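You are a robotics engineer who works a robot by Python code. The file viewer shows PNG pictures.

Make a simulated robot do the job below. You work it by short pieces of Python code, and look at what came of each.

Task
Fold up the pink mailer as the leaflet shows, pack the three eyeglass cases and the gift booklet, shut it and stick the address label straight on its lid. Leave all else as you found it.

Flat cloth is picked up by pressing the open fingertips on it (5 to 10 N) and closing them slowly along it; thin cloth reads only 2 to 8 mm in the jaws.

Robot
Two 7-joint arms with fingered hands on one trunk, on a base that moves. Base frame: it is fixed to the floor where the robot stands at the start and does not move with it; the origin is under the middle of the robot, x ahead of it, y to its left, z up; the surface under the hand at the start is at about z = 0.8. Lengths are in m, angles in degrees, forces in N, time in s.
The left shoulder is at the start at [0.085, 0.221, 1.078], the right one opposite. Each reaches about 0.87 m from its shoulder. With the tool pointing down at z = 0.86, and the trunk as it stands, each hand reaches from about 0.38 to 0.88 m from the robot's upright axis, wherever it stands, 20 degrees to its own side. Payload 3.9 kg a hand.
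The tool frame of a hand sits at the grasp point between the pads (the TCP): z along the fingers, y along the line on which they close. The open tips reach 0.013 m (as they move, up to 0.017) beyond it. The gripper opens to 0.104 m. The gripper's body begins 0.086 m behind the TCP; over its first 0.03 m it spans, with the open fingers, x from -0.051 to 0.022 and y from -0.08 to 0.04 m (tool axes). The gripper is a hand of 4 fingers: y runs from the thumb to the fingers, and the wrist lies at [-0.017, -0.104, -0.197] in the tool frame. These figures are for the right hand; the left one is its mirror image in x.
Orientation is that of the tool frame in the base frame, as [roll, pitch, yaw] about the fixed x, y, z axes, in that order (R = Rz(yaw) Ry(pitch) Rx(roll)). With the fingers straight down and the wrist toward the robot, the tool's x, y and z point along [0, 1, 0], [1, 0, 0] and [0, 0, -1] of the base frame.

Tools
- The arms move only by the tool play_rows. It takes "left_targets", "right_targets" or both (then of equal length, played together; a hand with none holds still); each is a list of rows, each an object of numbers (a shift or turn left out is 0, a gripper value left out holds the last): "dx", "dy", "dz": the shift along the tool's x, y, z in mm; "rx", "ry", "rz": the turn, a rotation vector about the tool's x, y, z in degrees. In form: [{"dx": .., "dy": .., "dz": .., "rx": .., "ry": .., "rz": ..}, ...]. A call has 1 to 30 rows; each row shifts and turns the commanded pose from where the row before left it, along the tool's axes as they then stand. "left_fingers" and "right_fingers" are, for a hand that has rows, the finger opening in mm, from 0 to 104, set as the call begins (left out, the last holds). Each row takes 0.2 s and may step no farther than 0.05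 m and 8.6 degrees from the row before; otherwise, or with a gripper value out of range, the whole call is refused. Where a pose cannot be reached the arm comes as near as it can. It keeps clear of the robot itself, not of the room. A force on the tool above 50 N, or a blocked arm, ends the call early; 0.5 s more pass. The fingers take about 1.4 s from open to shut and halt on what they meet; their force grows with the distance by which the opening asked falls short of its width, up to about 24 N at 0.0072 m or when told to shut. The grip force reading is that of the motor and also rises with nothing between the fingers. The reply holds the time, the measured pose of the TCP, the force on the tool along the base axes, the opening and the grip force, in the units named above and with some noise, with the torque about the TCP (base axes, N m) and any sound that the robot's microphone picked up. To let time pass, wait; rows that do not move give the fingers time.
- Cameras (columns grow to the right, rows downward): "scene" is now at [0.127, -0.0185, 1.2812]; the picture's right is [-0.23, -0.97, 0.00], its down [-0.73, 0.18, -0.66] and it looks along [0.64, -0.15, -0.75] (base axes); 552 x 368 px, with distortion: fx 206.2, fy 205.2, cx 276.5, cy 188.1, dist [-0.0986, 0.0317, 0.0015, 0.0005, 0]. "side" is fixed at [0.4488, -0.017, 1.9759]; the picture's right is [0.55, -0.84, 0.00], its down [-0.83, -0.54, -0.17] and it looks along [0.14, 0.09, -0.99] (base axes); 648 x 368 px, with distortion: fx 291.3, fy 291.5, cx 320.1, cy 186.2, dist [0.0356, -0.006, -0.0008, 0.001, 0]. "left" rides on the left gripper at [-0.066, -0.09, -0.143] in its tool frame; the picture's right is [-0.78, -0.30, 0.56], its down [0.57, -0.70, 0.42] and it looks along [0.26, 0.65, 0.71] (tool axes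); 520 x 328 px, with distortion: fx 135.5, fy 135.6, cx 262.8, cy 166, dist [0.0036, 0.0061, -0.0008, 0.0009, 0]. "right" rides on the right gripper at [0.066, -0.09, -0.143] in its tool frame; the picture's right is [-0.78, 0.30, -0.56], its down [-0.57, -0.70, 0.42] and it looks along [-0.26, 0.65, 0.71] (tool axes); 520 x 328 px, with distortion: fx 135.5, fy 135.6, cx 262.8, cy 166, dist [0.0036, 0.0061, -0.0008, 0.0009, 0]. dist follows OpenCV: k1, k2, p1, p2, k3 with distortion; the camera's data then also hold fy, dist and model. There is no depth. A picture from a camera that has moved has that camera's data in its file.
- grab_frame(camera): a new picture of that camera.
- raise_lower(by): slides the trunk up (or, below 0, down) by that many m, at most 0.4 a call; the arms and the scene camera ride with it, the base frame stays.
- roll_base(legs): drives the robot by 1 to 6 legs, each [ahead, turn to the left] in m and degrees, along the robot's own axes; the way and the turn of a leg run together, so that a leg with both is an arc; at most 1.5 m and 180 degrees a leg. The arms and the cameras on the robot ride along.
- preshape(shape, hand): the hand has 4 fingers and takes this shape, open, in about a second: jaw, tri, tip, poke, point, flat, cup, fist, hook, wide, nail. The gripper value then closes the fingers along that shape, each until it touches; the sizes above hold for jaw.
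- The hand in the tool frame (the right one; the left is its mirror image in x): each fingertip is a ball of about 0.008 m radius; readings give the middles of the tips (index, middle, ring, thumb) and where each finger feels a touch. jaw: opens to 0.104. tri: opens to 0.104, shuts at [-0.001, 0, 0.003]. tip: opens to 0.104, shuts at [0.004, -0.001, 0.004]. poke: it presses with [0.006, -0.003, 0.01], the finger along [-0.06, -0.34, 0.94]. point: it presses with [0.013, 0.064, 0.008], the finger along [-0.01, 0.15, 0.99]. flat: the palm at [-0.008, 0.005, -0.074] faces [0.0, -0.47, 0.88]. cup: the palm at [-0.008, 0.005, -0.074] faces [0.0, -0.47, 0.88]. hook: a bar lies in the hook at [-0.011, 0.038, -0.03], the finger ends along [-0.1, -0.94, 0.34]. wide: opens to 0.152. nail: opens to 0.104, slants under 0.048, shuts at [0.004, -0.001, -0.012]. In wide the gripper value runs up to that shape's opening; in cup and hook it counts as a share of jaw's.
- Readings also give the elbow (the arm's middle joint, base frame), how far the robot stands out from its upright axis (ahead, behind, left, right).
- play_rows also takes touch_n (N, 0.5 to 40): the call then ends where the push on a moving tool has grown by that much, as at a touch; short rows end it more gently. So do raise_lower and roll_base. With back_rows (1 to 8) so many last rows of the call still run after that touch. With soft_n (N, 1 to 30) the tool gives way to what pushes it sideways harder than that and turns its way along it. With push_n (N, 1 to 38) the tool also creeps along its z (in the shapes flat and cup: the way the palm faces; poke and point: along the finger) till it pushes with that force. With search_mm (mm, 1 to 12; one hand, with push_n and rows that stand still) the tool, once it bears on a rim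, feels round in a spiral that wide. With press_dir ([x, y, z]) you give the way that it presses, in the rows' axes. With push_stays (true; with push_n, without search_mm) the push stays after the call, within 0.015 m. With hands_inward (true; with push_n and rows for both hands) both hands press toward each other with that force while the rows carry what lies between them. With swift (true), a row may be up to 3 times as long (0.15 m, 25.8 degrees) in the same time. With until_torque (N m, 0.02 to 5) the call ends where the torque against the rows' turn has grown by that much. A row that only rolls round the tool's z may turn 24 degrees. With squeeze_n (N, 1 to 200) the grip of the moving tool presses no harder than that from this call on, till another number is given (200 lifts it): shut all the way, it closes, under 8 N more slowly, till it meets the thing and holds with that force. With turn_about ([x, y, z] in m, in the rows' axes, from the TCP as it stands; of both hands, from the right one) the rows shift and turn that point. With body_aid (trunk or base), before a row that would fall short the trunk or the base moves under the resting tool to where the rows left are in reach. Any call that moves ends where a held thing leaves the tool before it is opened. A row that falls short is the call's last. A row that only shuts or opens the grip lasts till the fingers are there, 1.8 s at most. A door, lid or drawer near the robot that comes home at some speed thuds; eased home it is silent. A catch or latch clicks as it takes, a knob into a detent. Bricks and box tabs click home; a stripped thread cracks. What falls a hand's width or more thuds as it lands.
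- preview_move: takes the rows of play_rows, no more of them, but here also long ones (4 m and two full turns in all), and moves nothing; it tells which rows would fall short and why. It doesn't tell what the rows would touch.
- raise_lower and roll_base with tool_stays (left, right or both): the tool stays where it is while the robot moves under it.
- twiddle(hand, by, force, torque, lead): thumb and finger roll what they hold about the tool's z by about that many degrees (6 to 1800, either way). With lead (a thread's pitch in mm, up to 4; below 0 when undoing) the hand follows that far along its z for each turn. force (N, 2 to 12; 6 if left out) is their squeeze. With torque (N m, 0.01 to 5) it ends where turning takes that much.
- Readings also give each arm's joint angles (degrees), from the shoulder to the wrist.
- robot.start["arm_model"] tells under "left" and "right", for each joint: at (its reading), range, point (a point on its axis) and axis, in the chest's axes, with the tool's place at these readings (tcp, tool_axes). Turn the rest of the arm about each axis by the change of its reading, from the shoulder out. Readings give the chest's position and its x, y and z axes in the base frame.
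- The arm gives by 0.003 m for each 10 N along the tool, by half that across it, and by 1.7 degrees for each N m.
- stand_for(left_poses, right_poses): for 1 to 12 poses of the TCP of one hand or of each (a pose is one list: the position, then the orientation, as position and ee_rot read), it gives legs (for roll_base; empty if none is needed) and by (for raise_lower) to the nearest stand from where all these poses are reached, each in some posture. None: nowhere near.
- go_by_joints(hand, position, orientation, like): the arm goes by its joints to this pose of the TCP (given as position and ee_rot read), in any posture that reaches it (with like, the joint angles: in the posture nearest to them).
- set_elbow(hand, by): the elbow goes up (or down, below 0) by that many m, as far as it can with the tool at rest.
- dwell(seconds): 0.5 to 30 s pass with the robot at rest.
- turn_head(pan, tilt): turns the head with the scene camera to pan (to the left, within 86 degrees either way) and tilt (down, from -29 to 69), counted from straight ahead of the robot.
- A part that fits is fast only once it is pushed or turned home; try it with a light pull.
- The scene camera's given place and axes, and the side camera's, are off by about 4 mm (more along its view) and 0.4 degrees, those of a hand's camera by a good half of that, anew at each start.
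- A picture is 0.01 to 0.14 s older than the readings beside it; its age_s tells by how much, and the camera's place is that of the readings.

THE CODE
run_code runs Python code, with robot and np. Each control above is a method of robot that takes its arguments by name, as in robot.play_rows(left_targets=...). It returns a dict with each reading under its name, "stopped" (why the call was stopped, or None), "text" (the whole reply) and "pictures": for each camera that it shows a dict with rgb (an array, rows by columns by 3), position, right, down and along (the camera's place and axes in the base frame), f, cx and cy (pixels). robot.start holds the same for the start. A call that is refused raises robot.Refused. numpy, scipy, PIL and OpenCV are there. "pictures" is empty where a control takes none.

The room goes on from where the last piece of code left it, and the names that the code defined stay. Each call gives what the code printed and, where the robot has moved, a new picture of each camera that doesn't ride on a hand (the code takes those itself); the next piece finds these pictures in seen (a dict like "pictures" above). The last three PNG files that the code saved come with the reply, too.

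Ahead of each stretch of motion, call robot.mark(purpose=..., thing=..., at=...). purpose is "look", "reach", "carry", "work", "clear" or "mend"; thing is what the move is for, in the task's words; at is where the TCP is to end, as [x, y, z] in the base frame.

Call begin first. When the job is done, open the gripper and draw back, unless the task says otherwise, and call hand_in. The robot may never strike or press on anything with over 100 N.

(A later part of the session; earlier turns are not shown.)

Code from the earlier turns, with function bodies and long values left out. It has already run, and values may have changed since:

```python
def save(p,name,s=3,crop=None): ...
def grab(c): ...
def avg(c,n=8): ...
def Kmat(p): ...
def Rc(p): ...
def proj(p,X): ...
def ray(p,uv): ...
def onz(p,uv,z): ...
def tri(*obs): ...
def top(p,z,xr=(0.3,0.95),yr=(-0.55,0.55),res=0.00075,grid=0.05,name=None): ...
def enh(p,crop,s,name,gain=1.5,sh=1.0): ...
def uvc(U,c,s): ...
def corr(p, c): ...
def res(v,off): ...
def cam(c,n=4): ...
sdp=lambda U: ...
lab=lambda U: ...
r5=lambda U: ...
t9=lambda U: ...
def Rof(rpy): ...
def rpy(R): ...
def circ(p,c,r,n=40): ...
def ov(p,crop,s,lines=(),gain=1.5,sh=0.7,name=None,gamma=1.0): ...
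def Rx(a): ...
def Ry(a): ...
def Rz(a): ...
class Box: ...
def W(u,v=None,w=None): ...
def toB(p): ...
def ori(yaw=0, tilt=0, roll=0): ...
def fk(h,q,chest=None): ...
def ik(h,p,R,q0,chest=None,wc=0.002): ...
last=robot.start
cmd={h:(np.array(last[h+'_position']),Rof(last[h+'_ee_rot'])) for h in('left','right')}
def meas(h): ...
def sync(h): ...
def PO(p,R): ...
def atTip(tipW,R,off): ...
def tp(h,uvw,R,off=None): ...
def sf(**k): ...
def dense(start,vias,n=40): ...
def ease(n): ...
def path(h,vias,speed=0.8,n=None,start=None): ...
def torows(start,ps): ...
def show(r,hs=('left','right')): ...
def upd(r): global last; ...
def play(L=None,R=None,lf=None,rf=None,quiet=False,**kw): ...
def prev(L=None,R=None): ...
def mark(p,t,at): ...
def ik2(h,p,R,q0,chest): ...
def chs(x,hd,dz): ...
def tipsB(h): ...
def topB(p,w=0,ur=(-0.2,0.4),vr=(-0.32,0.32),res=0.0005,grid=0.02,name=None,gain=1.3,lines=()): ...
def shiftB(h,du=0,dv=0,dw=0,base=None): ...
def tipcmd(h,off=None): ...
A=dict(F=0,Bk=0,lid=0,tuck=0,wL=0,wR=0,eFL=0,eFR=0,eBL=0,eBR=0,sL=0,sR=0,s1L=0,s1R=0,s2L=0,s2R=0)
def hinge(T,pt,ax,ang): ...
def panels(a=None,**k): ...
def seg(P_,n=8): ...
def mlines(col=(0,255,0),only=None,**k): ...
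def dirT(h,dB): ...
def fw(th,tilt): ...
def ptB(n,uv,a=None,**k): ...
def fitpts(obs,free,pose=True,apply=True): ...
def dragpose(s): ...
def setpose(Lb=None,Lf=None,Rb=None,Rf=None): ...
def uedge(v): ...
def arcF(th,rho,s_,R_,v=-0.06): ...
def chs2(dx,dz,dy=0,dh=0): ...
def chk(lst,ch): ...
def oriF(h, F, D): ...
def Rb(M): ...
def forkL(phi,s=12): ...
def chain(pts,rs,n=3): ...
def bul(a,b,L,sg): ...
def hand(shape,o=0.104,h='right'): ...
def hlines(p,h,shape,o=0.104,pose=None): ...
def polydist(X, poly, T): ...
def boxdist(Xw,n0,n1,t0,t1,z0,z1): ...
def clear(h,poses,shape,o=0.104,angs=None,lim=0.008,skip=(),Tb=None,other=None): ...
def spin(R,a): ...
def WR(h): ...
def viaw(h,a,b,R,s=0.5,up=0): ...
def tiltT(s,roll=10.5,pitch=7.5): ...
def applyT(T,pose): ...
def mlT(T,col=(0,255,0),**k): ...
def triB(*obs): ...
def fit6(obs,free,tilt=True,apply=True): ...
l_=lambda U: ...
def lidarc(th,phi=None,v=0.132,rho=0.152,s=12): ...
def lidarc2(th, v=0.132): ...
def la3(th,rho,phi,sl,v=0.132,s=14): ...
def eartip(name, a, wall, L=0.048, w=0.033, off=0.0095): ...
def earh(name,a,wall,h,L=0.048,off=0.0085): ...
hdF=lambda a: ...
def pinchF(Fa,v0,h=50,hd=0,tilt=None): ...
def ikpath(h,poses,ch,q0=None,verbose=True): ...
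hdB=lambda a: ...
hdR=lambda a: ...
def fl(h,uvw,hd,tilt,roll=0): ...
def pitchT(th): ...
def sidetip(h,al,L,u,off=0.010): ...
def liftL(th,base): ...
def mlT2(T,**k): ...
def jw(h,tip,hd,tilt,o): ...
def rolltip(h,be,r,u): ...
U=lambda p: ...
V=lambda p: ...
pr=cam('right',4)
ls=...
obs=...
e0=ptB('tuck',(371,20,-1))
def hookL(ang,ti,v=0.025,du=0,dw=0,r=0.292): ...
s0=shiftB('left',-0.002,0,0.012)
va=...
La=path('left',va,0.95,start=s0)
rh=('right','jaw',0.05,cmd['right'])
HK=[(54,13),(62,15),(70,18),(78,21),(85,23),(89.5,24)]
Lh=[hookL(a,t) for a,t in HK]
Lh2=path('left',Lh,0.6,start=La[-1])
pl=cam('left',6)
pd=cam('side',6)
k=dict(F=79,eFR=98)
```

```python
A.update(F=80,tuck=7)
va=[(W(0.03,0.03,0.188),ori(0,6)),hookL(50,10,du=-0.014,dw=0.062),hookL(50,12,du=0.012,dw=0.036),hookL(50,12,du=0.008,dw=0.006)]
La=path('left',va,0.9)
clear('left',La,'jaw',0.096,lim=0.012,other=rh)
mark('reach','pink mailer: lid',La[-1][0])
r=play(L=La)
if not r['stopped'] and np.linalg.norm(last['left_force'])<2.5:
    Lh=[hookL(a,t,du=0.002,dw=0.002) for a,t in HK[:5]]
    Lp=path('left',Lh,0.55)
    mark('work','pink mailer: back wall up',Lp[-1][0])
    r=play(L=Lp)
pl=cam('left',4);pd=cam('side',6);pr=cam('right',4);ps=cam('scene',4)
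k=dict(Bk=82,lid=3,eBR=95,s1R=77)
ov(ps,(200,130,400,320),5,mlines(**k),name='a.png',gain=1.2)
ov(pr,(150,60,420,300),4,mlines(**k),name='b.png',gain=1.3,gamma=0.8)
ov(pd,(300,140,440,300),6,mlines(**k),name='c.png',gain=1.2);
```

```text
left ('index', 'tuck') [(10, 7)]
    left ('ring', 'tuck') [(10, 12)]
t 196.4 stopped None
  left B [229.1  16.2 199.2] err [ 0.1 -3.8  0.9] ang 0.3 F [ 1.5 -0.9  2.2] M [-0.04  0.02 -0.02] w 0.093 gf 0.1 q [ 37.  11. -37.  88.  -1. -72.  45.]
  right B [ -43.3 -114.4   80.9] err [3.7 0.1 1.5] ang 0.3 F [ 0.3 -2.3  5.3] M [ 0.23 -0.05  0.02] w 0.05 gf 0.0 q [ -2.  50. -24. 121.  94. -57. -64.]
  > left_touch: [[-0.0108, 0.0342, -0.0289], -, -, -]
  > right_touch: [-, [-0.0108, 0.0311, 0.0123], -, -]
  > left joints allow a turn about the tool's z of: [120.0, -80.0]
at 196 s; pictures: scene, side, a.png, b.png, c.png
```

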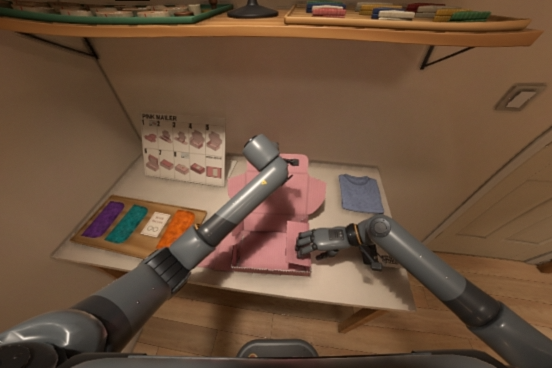

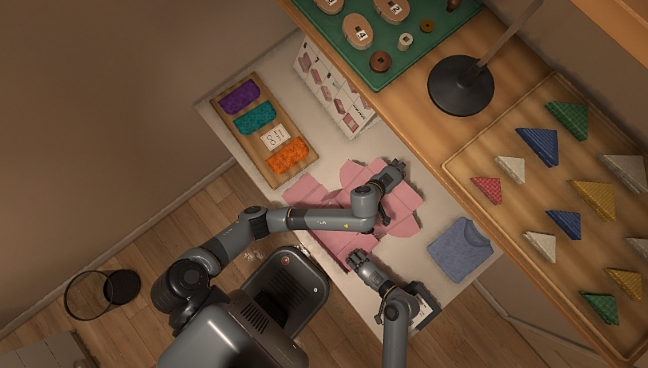

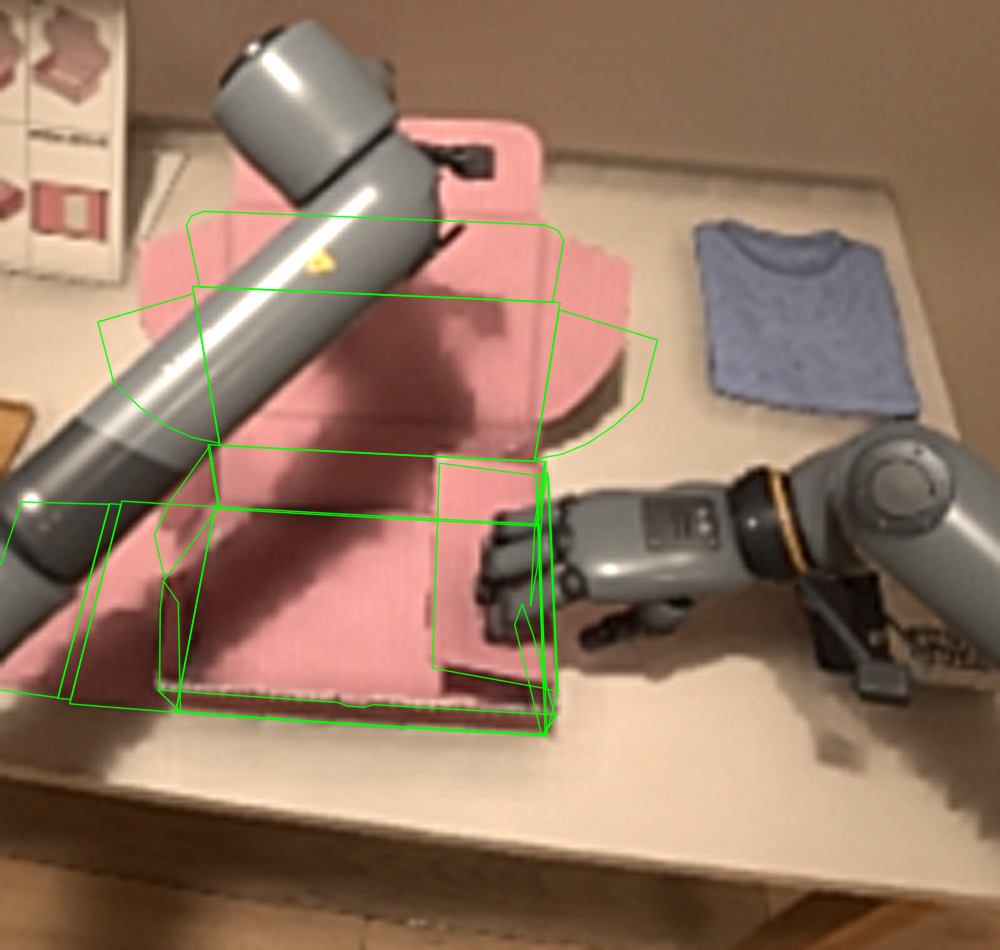

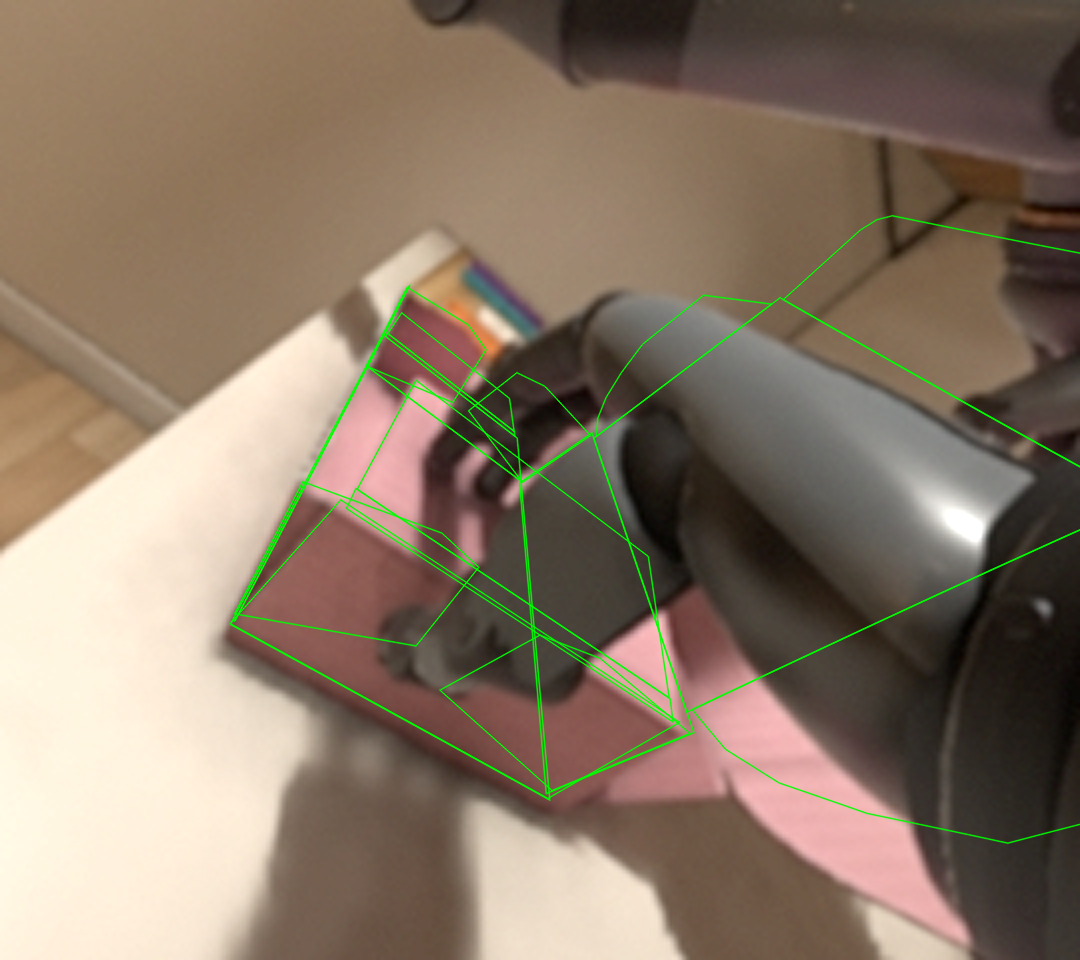

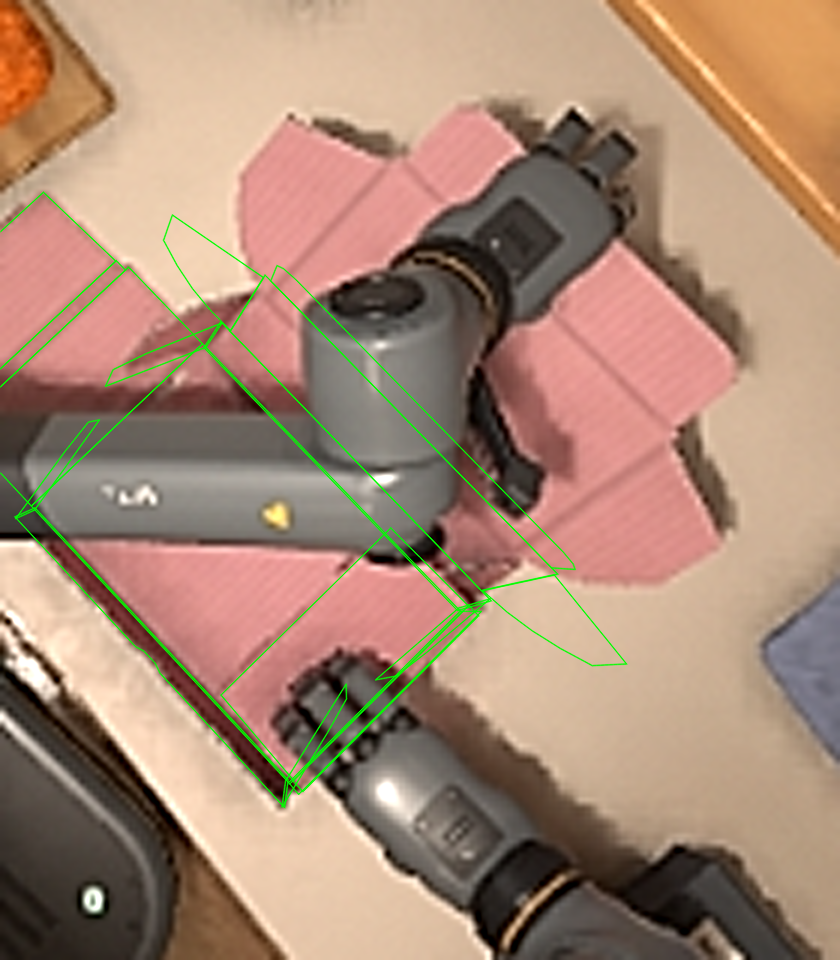

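```python
def hookL(ang,ti,v=0.025,du=0,dw=0,r=0.292):
    a=np.radians(ang); return tp('left',(0.079+r*np.cos(a)+0.001+du,v,-0.001+r*np.sin(a)+dw),ori(0,ti),np.array([0.005,0.043,-0.017]))
print(toB(hookL(53,12)[0]))
Lh=[hookL(a,t) for a,t in[(56,12),(63,13),(71,15),(79,18),(86,20)]]
Lp=path('left',Lh,0.55)
mark('work','pink mailer: back wall up',Lp[-1][0])
r=play(L=Lp)
pl=cam('left',4);pd=cam('side',6);pr=cam('right',4);ps=cam('scene',4)
k=dict(Bk=82,lid=3,eBR=95,s1R=77)
ov(ps,(200,130,400,320),5,mlines(**k),name='a.png',gain=1.2)
ov(pr,(150,60,420,300),4,mlines(**k),name='b.png',gain=1.3,gamma=0.8)
ov(pd,(300,140,440,300),6,mlines(**k),name='c.png',gain=1.2);
```

```text
[0.2172 0.02   0.2066]
t 198.4 stopped None
  left B [ 66.2  20.9 258.1] err [ 0.5  0.9 -1.5] ang 0.2 F [0.9 0.3 0.9] M [0.01 0.01 0.01] w 0.0929 gf 0.1 q [ 18.  18. -46. 128. -18. -88.  48.]
  right B [ -42.9 -115.4   80.5] err [ 4.1 -0.9  1.1] ang 0.2 F [ 0.5 -1.   3.3] M [ 0.15 -0.07  0.  ] w 0.0498 gf 0.1 q [ -2.  50. -24. 121.  94. -57. -64.]
  > left_touch: [[-0.0116, 0.0399, -0.0209], -, -, -]
  > right_touch: [-, [-0.011, 0.0314, 0.0121], -, -]
  > left joints allow a turn about the tool's z of: [270.0, -50.0]
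at 198 s; pictures: scene, side, a.png, b.png, c.png
```

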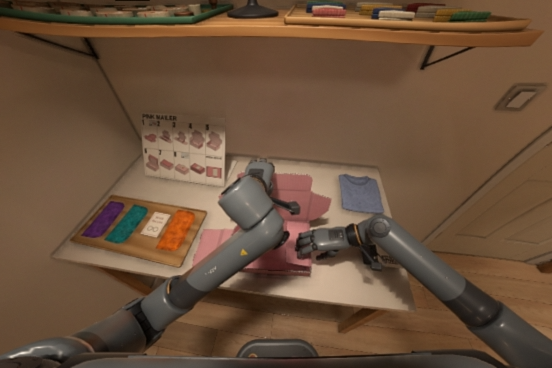

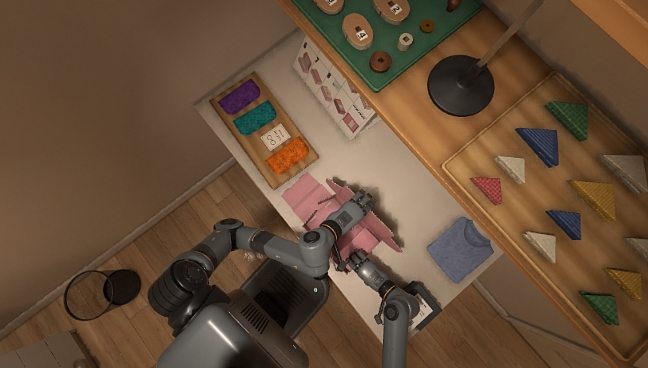

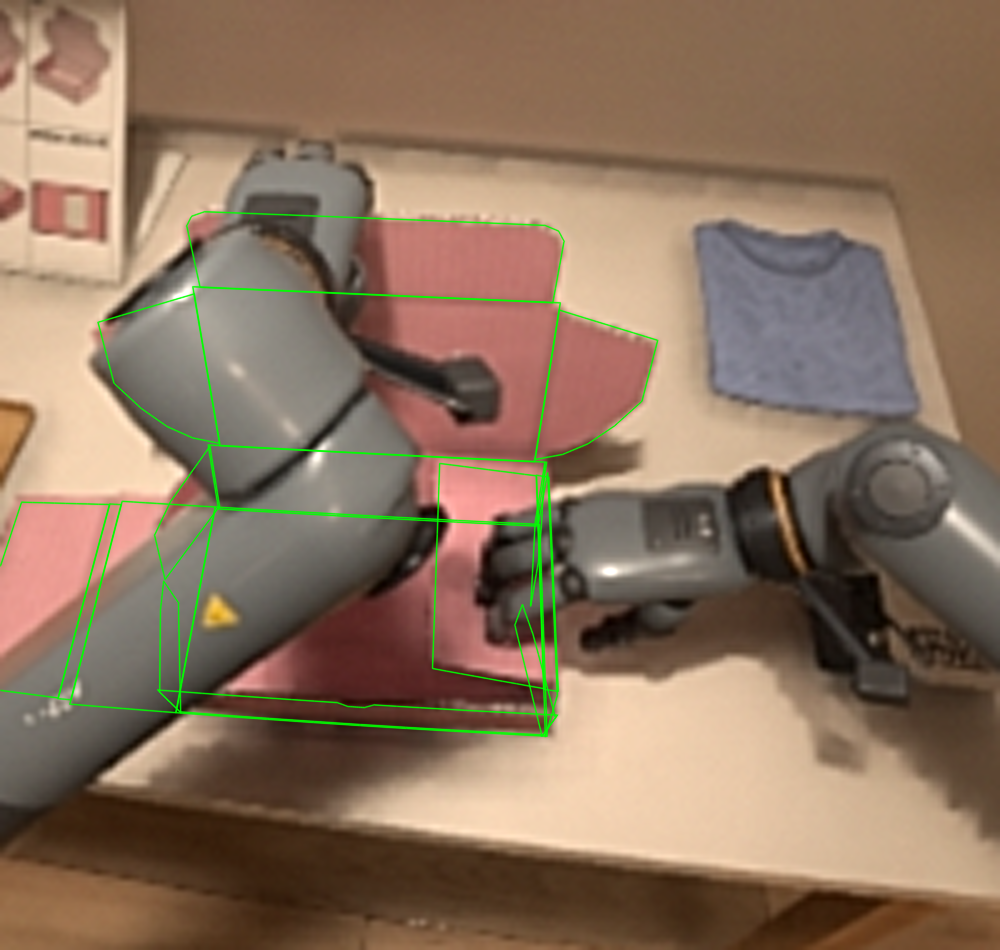

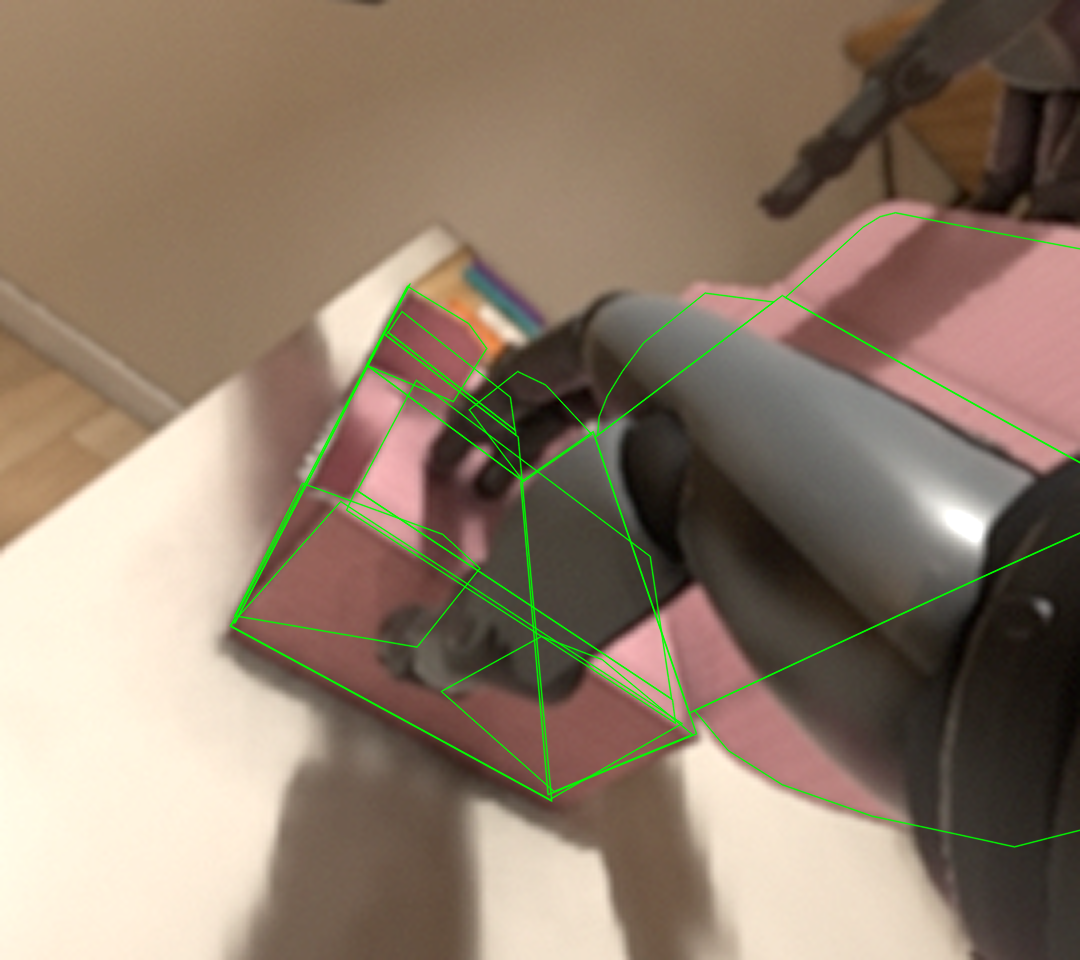

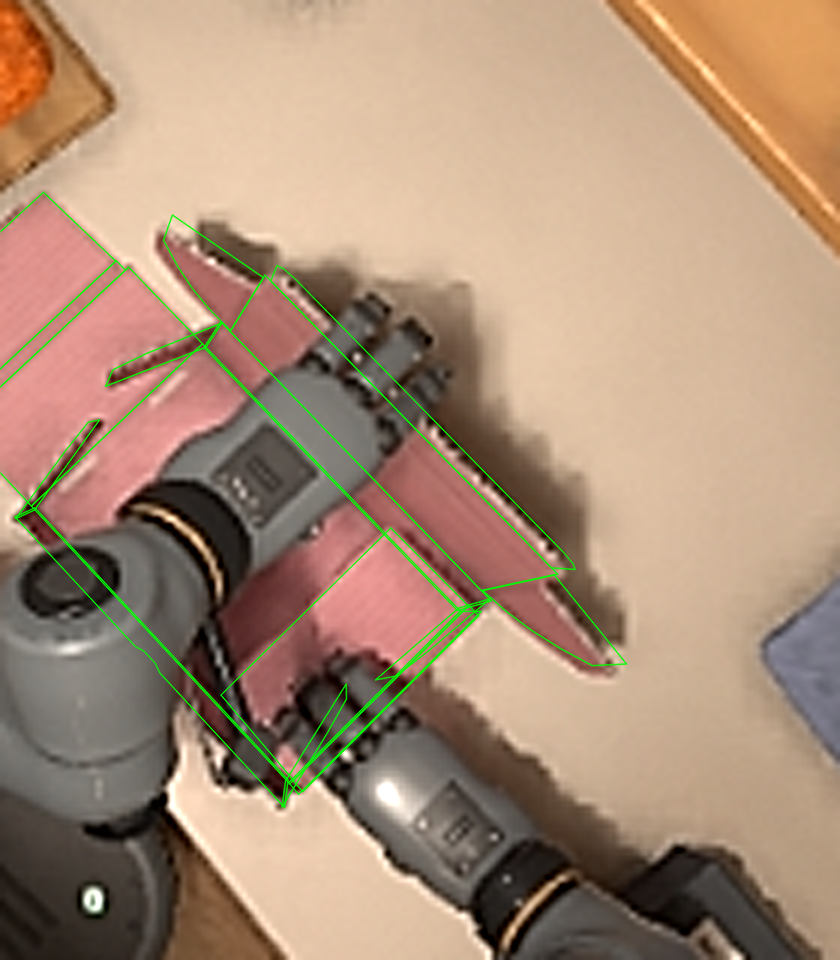

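```python
A.update(Bk=84,lid=3)
Rp=[jw('right',(-0.036,v_,w_),90,ti,0.038) for v_,w_,ti in((-0.087,0.0885,22.5),(-0.0875,0.086,21.5),(-0.087,0.082,20),(-0.0855,0.076,17.5),(-0.0845,0.0715,15.5),(-0.084,0.069,14.5))]
mark('work','pink mailer: right inner flap rolled over',Rp[-1][0])
r=play(R=Rp,rf=38);print(tipsB('right'))
pl=cam('left',4);pd=cam('side',6);pr=cam('right',4);ps=cam('scene',4)
k=dict(sR=88,eBR=90,eFR=90,s1R=95,s2R=15)
ov(ps,(270,205,350,290),11,mlines(**k),name='a.png',gain=1.2)
ov(pr,(150,60,420,300),4,mlines(**k),name='b.png',gain=1.3,gamma=0.8)
ov(pl,(250,130,450,328),5,mlines(**k),name='c.png',gain=1.3,gamma=0.8);
```

```text
t 200.0 stopped None
  left B [ 65.3  19.6 260.7] err [-0.5 -0.4  1.1] ang 0.2 F [-0.  -0.8  1.2] M [-0.   -0.03 -0.02] w 0.0928 gf 0.2 q [ 18.  18. -46. 127. -18. -88.  48.]
  right B [ -43.8 -110.9   75.6] err [3.2 0.2 9.5] ang 1.1 F [-1.1 -2.7 21.1] M [ 0.47 -0.15 -0.03] w 0.0375 gf 0.1 q [  2.  51. -29. 124.  83. -56. -54.]
  > left_touch: [[-0.0124, 0.0409, -0.0198], -, -, -]
  > right_touch: [-, [-0.0076, 0.0208, 0.0104], -, -]
  > right joints allow a turn about the tool's z of: [110.0, -230.0]
[[ -52.9781  -81.127    78.2584]
 [ -32.392   -87.8417   81.3199]
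 [ -12.4202  -84.5061   82.8735]
 [ -43.2324 -137.3747   65.0515]]
at 200 s; pictures: scene, side, a.png, b.png, c.png
```

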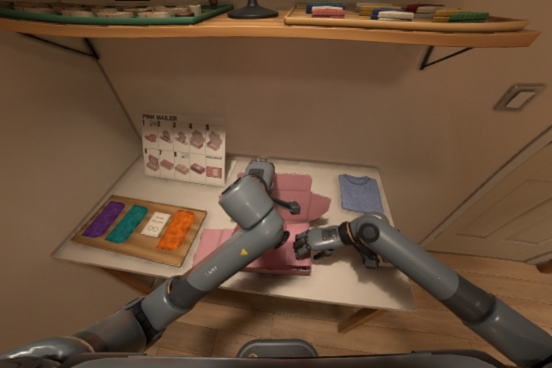

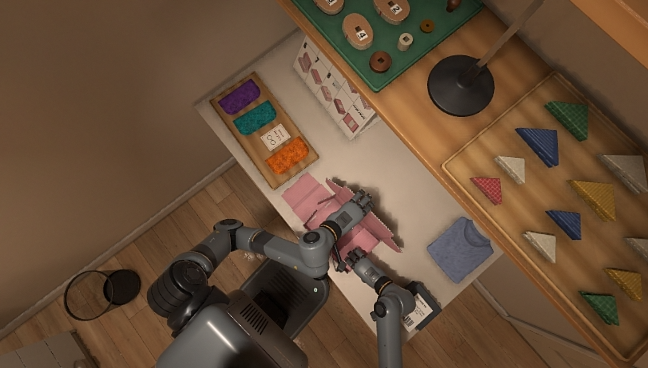

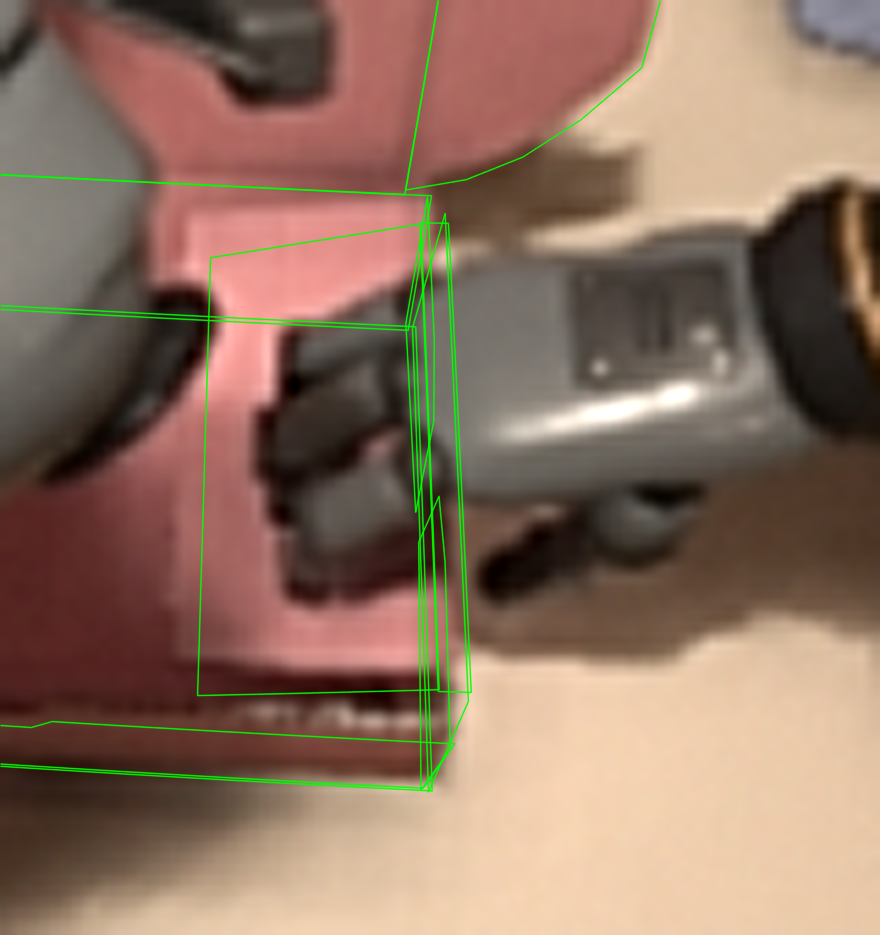

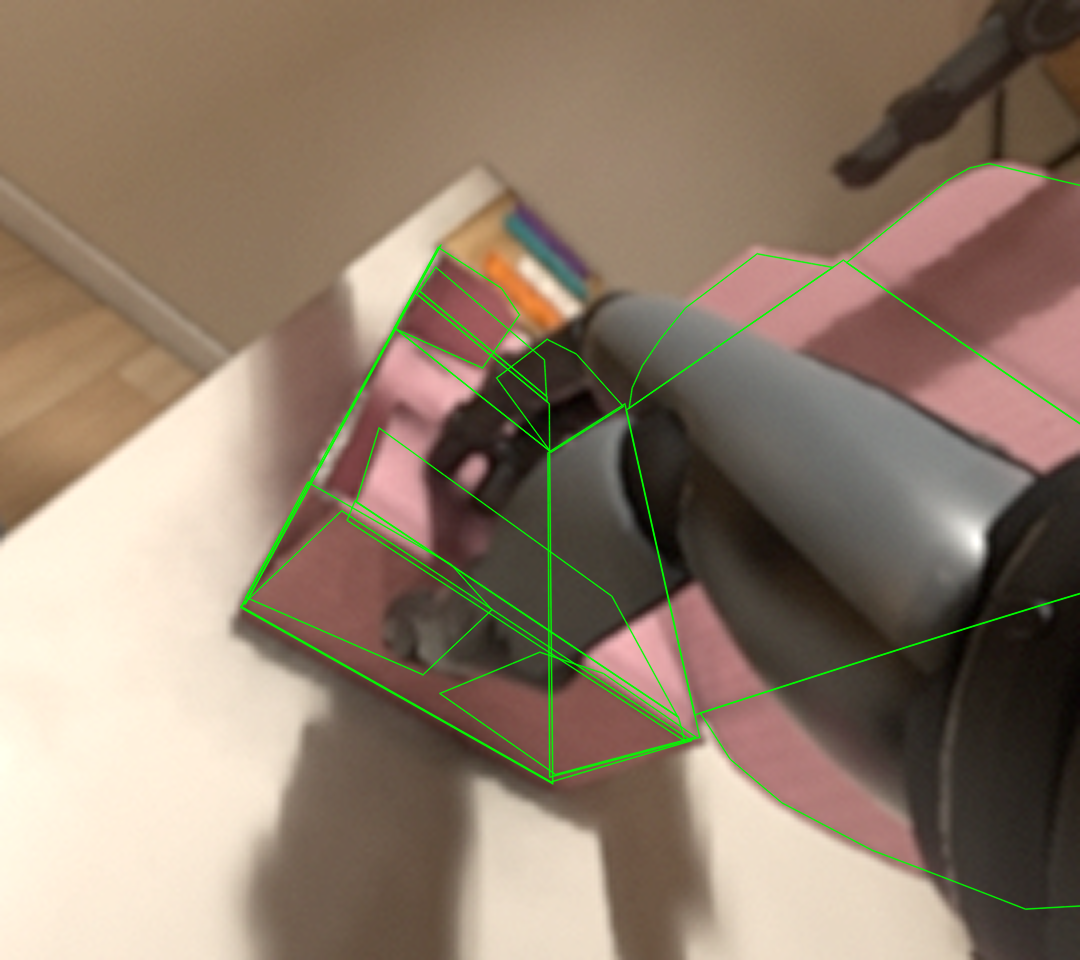

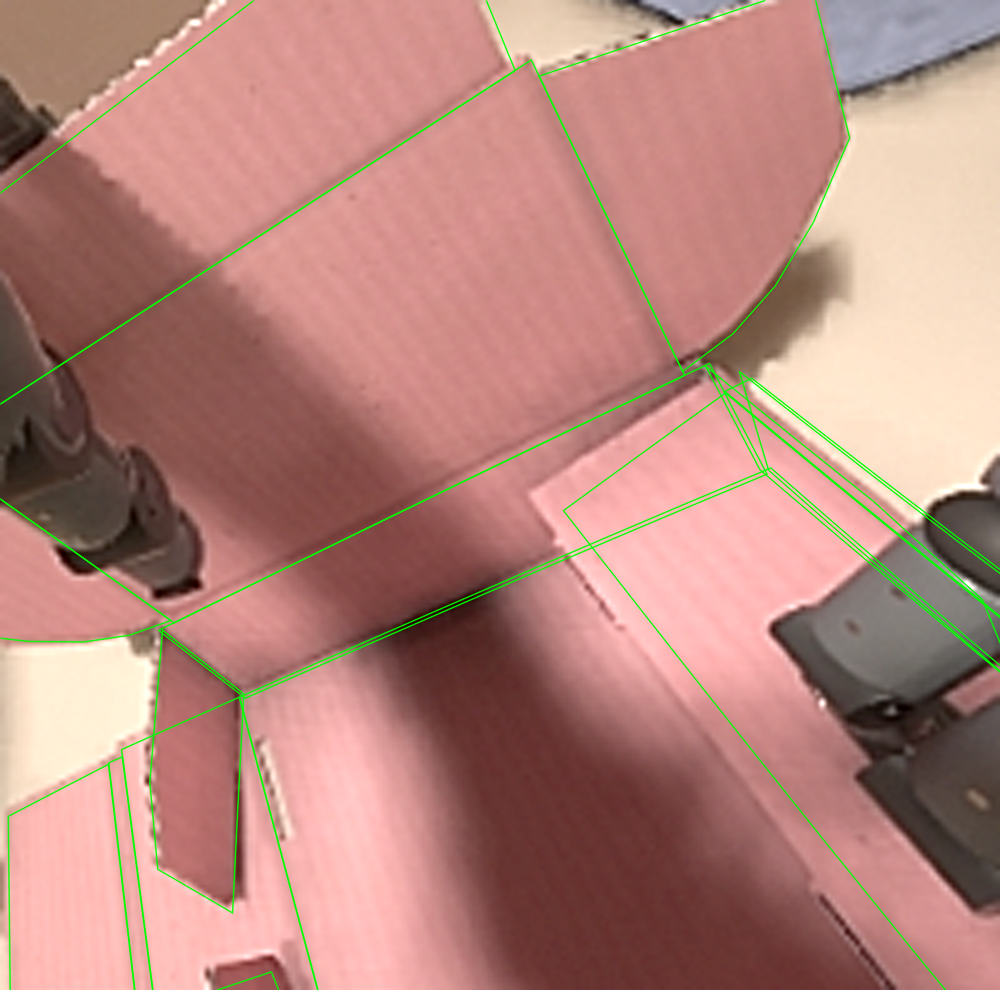

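```python
pl=cam('left',8);pr=cam('right',8);ps=cam('scene',8)
ov(pr,(200,140,290,225),11,(),name='a.png',gain=1.1,gamma=0.8)
ov(ps,(280,255,325,285),20,(),name='b.png',gain=1.5,gamma=0.8)
ov(pl,(340,170,520,328),6,(),name='c.png',gain=1.2,gamma=0.9);
```

```text
at 200 s; pictures: a.png, b.png, c.png
```

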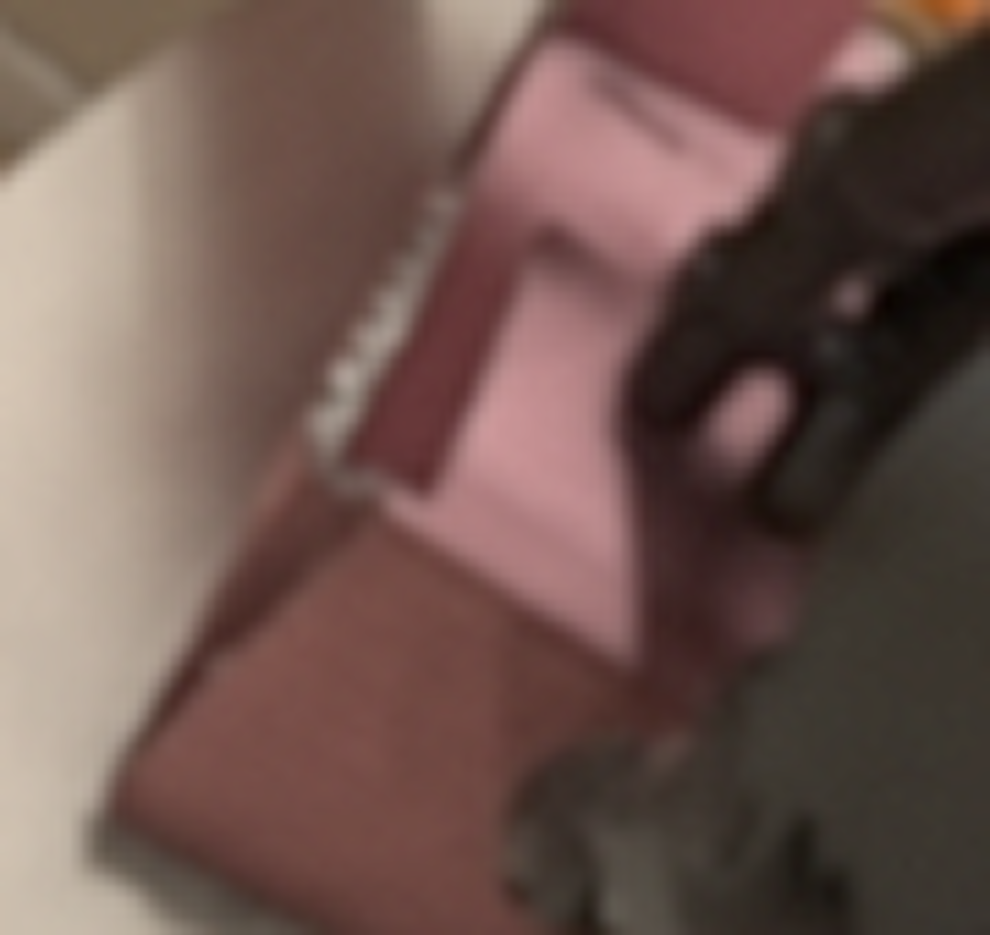

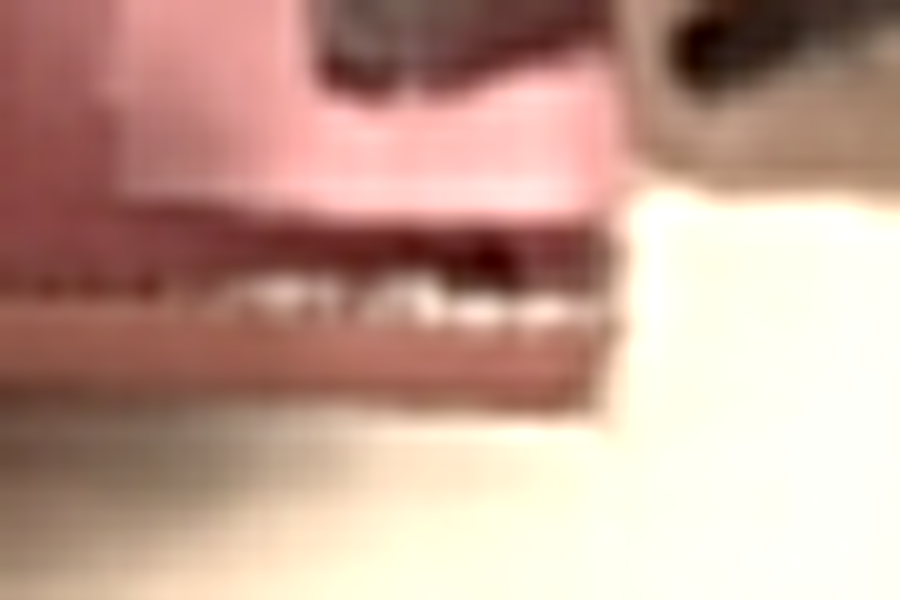

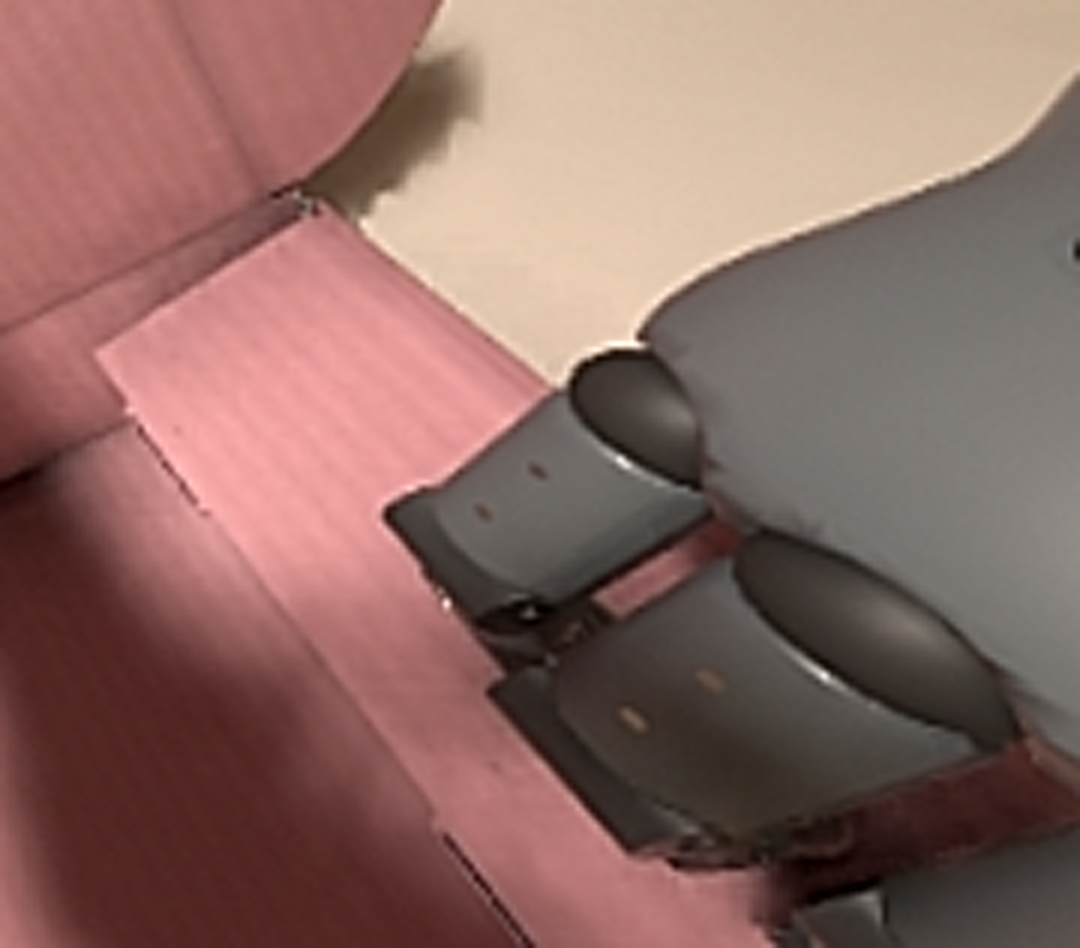

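```python
mark('mend','pink mailer: right inner flap rolled over',jw('right',(-0.036,-0.079,0.0915),90,25,0.046)[0])
Rp=[jw('right',(-0.036,-0.083,0.080),90,16,0.040)]
Rp+=[jw('right',(-0.036,-0.080,0.089),90,18,0.038)]
r=play(R=Rp,quiet=True)
Rp=[jw('right',(-0.036,v_,w_),90,ti,o_) for v_,w_,ti,o_ in((-0.073,0.0925,20,0.054),(-0.069,0.094,22,0.060),(-0.067,0.094,23,0.060))]
r=play(R=Rp,L=path('left',[hookL(89,21)],n=3),rf=60);print(tipsB('right'))
Rp=[jw('right',(-0.036,v_,w_),90,ti,0.046) for v_,w_,ti in((-0.0775,0.093,24),(-0.0795,0.092,25),(-0.0795,0.0915,25))]
r=play(R=Rp,rf=46);print(tipsB('right'))
pl=cam('left',6);pr=cam('right',6);ps=cam('scene',6)
k=dict(sR=87.5,eBR=90,eFR=100,s1R=80,s2R=0,Bk=87)
ov(pr,(200,140,340,280),7,mlines(only=['sR','s2R','F','Bk'],**k),name='a.png',gain=1.1,gamma=0.8)
ov(ps,(270,205,350,290),11,(),name='b.png',gain=1.3)
ov(pl,(340,170,520,328),6,mlines(only=['sR','s2R','F','Bk'],**k),name='c.png',gain=1.2,gamma=0.9);
```

```text
t 202.2 stopped None
  left B [ 53.2  18.8 258.7] err [ 2.1 -1.2 -1. ] ang 0.6 F [0.5 0.1 0.9] M [ 0.01  0.01 -0.02] w 0.0935 gf 0.0 q [ 16.  19. -48. 130. -20. -88.  49.]
  right B [ -42.8 -104.7   82.1] err [ 4.2 -1.2 -0.7] ang 0.2 F [-0.5 -0.3  0.9] M [ 0.06 -0.01  0.04] w 0.0611 gf 0.0 q [ -1.  49. -25. 121.  93. -56. -62.]
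  > left_touch: [[-0.0119, 0.0381, -0.0231], -, -, -]
  > right_touch: [-, [-0.0128, 0.0407, 0.0128], -, -]
  > left joints allow a turn about the tool's z of: [280.0, -50.0]
  > right joints allow a turn about the tool's z of: [110.0, -240.0]
[[ -53.1684  -68.343    93.3653]
 [ -32.0734  -66.2865   94.2766]
 [ -10.1573  -69.5606   97.2759]
 [ -42.9866 -139.5916   64.2144]]
t 203.3 stopped None
  left B [ 53.4  18.7 258.6] err [ 2.4 -1.3 -1.1] ang 0.6 F [-0.9 -0.6  0.5] M [-0.02  0.03  0.02] w 0.0935 gf 0.0 q [ 16.  19. -48. 130. -19. -88.  49.]
  right B [ -44.3 -110.5   81.5] err [ 2.7 -1.2 -0.5] ang 0.5 F [-0.5 -0.6  2.5] M [0.02 0.06 0.  ] w 0.0362 gf 7.8 q [ -2.  49. -23. 120.  96. -57. -65.]
  > right_touch: [[0.013, 0.02, 0.0108], -, -, [0.0009, -0.0098, 0.0081]]
  > right joints allow a turn about the tool's z of: [110.0, -230.0]
[[ -52.7166  -91.0946   88.5506]
 [ -33.6421  -83.1289   91.2058]
 [ -12.5234  -84.8887   92.9872]
 [ -45.4149 -123.4955   76.94  ]]
at 203 s; pictures: scene, side, a.png, b.png, c.png
```

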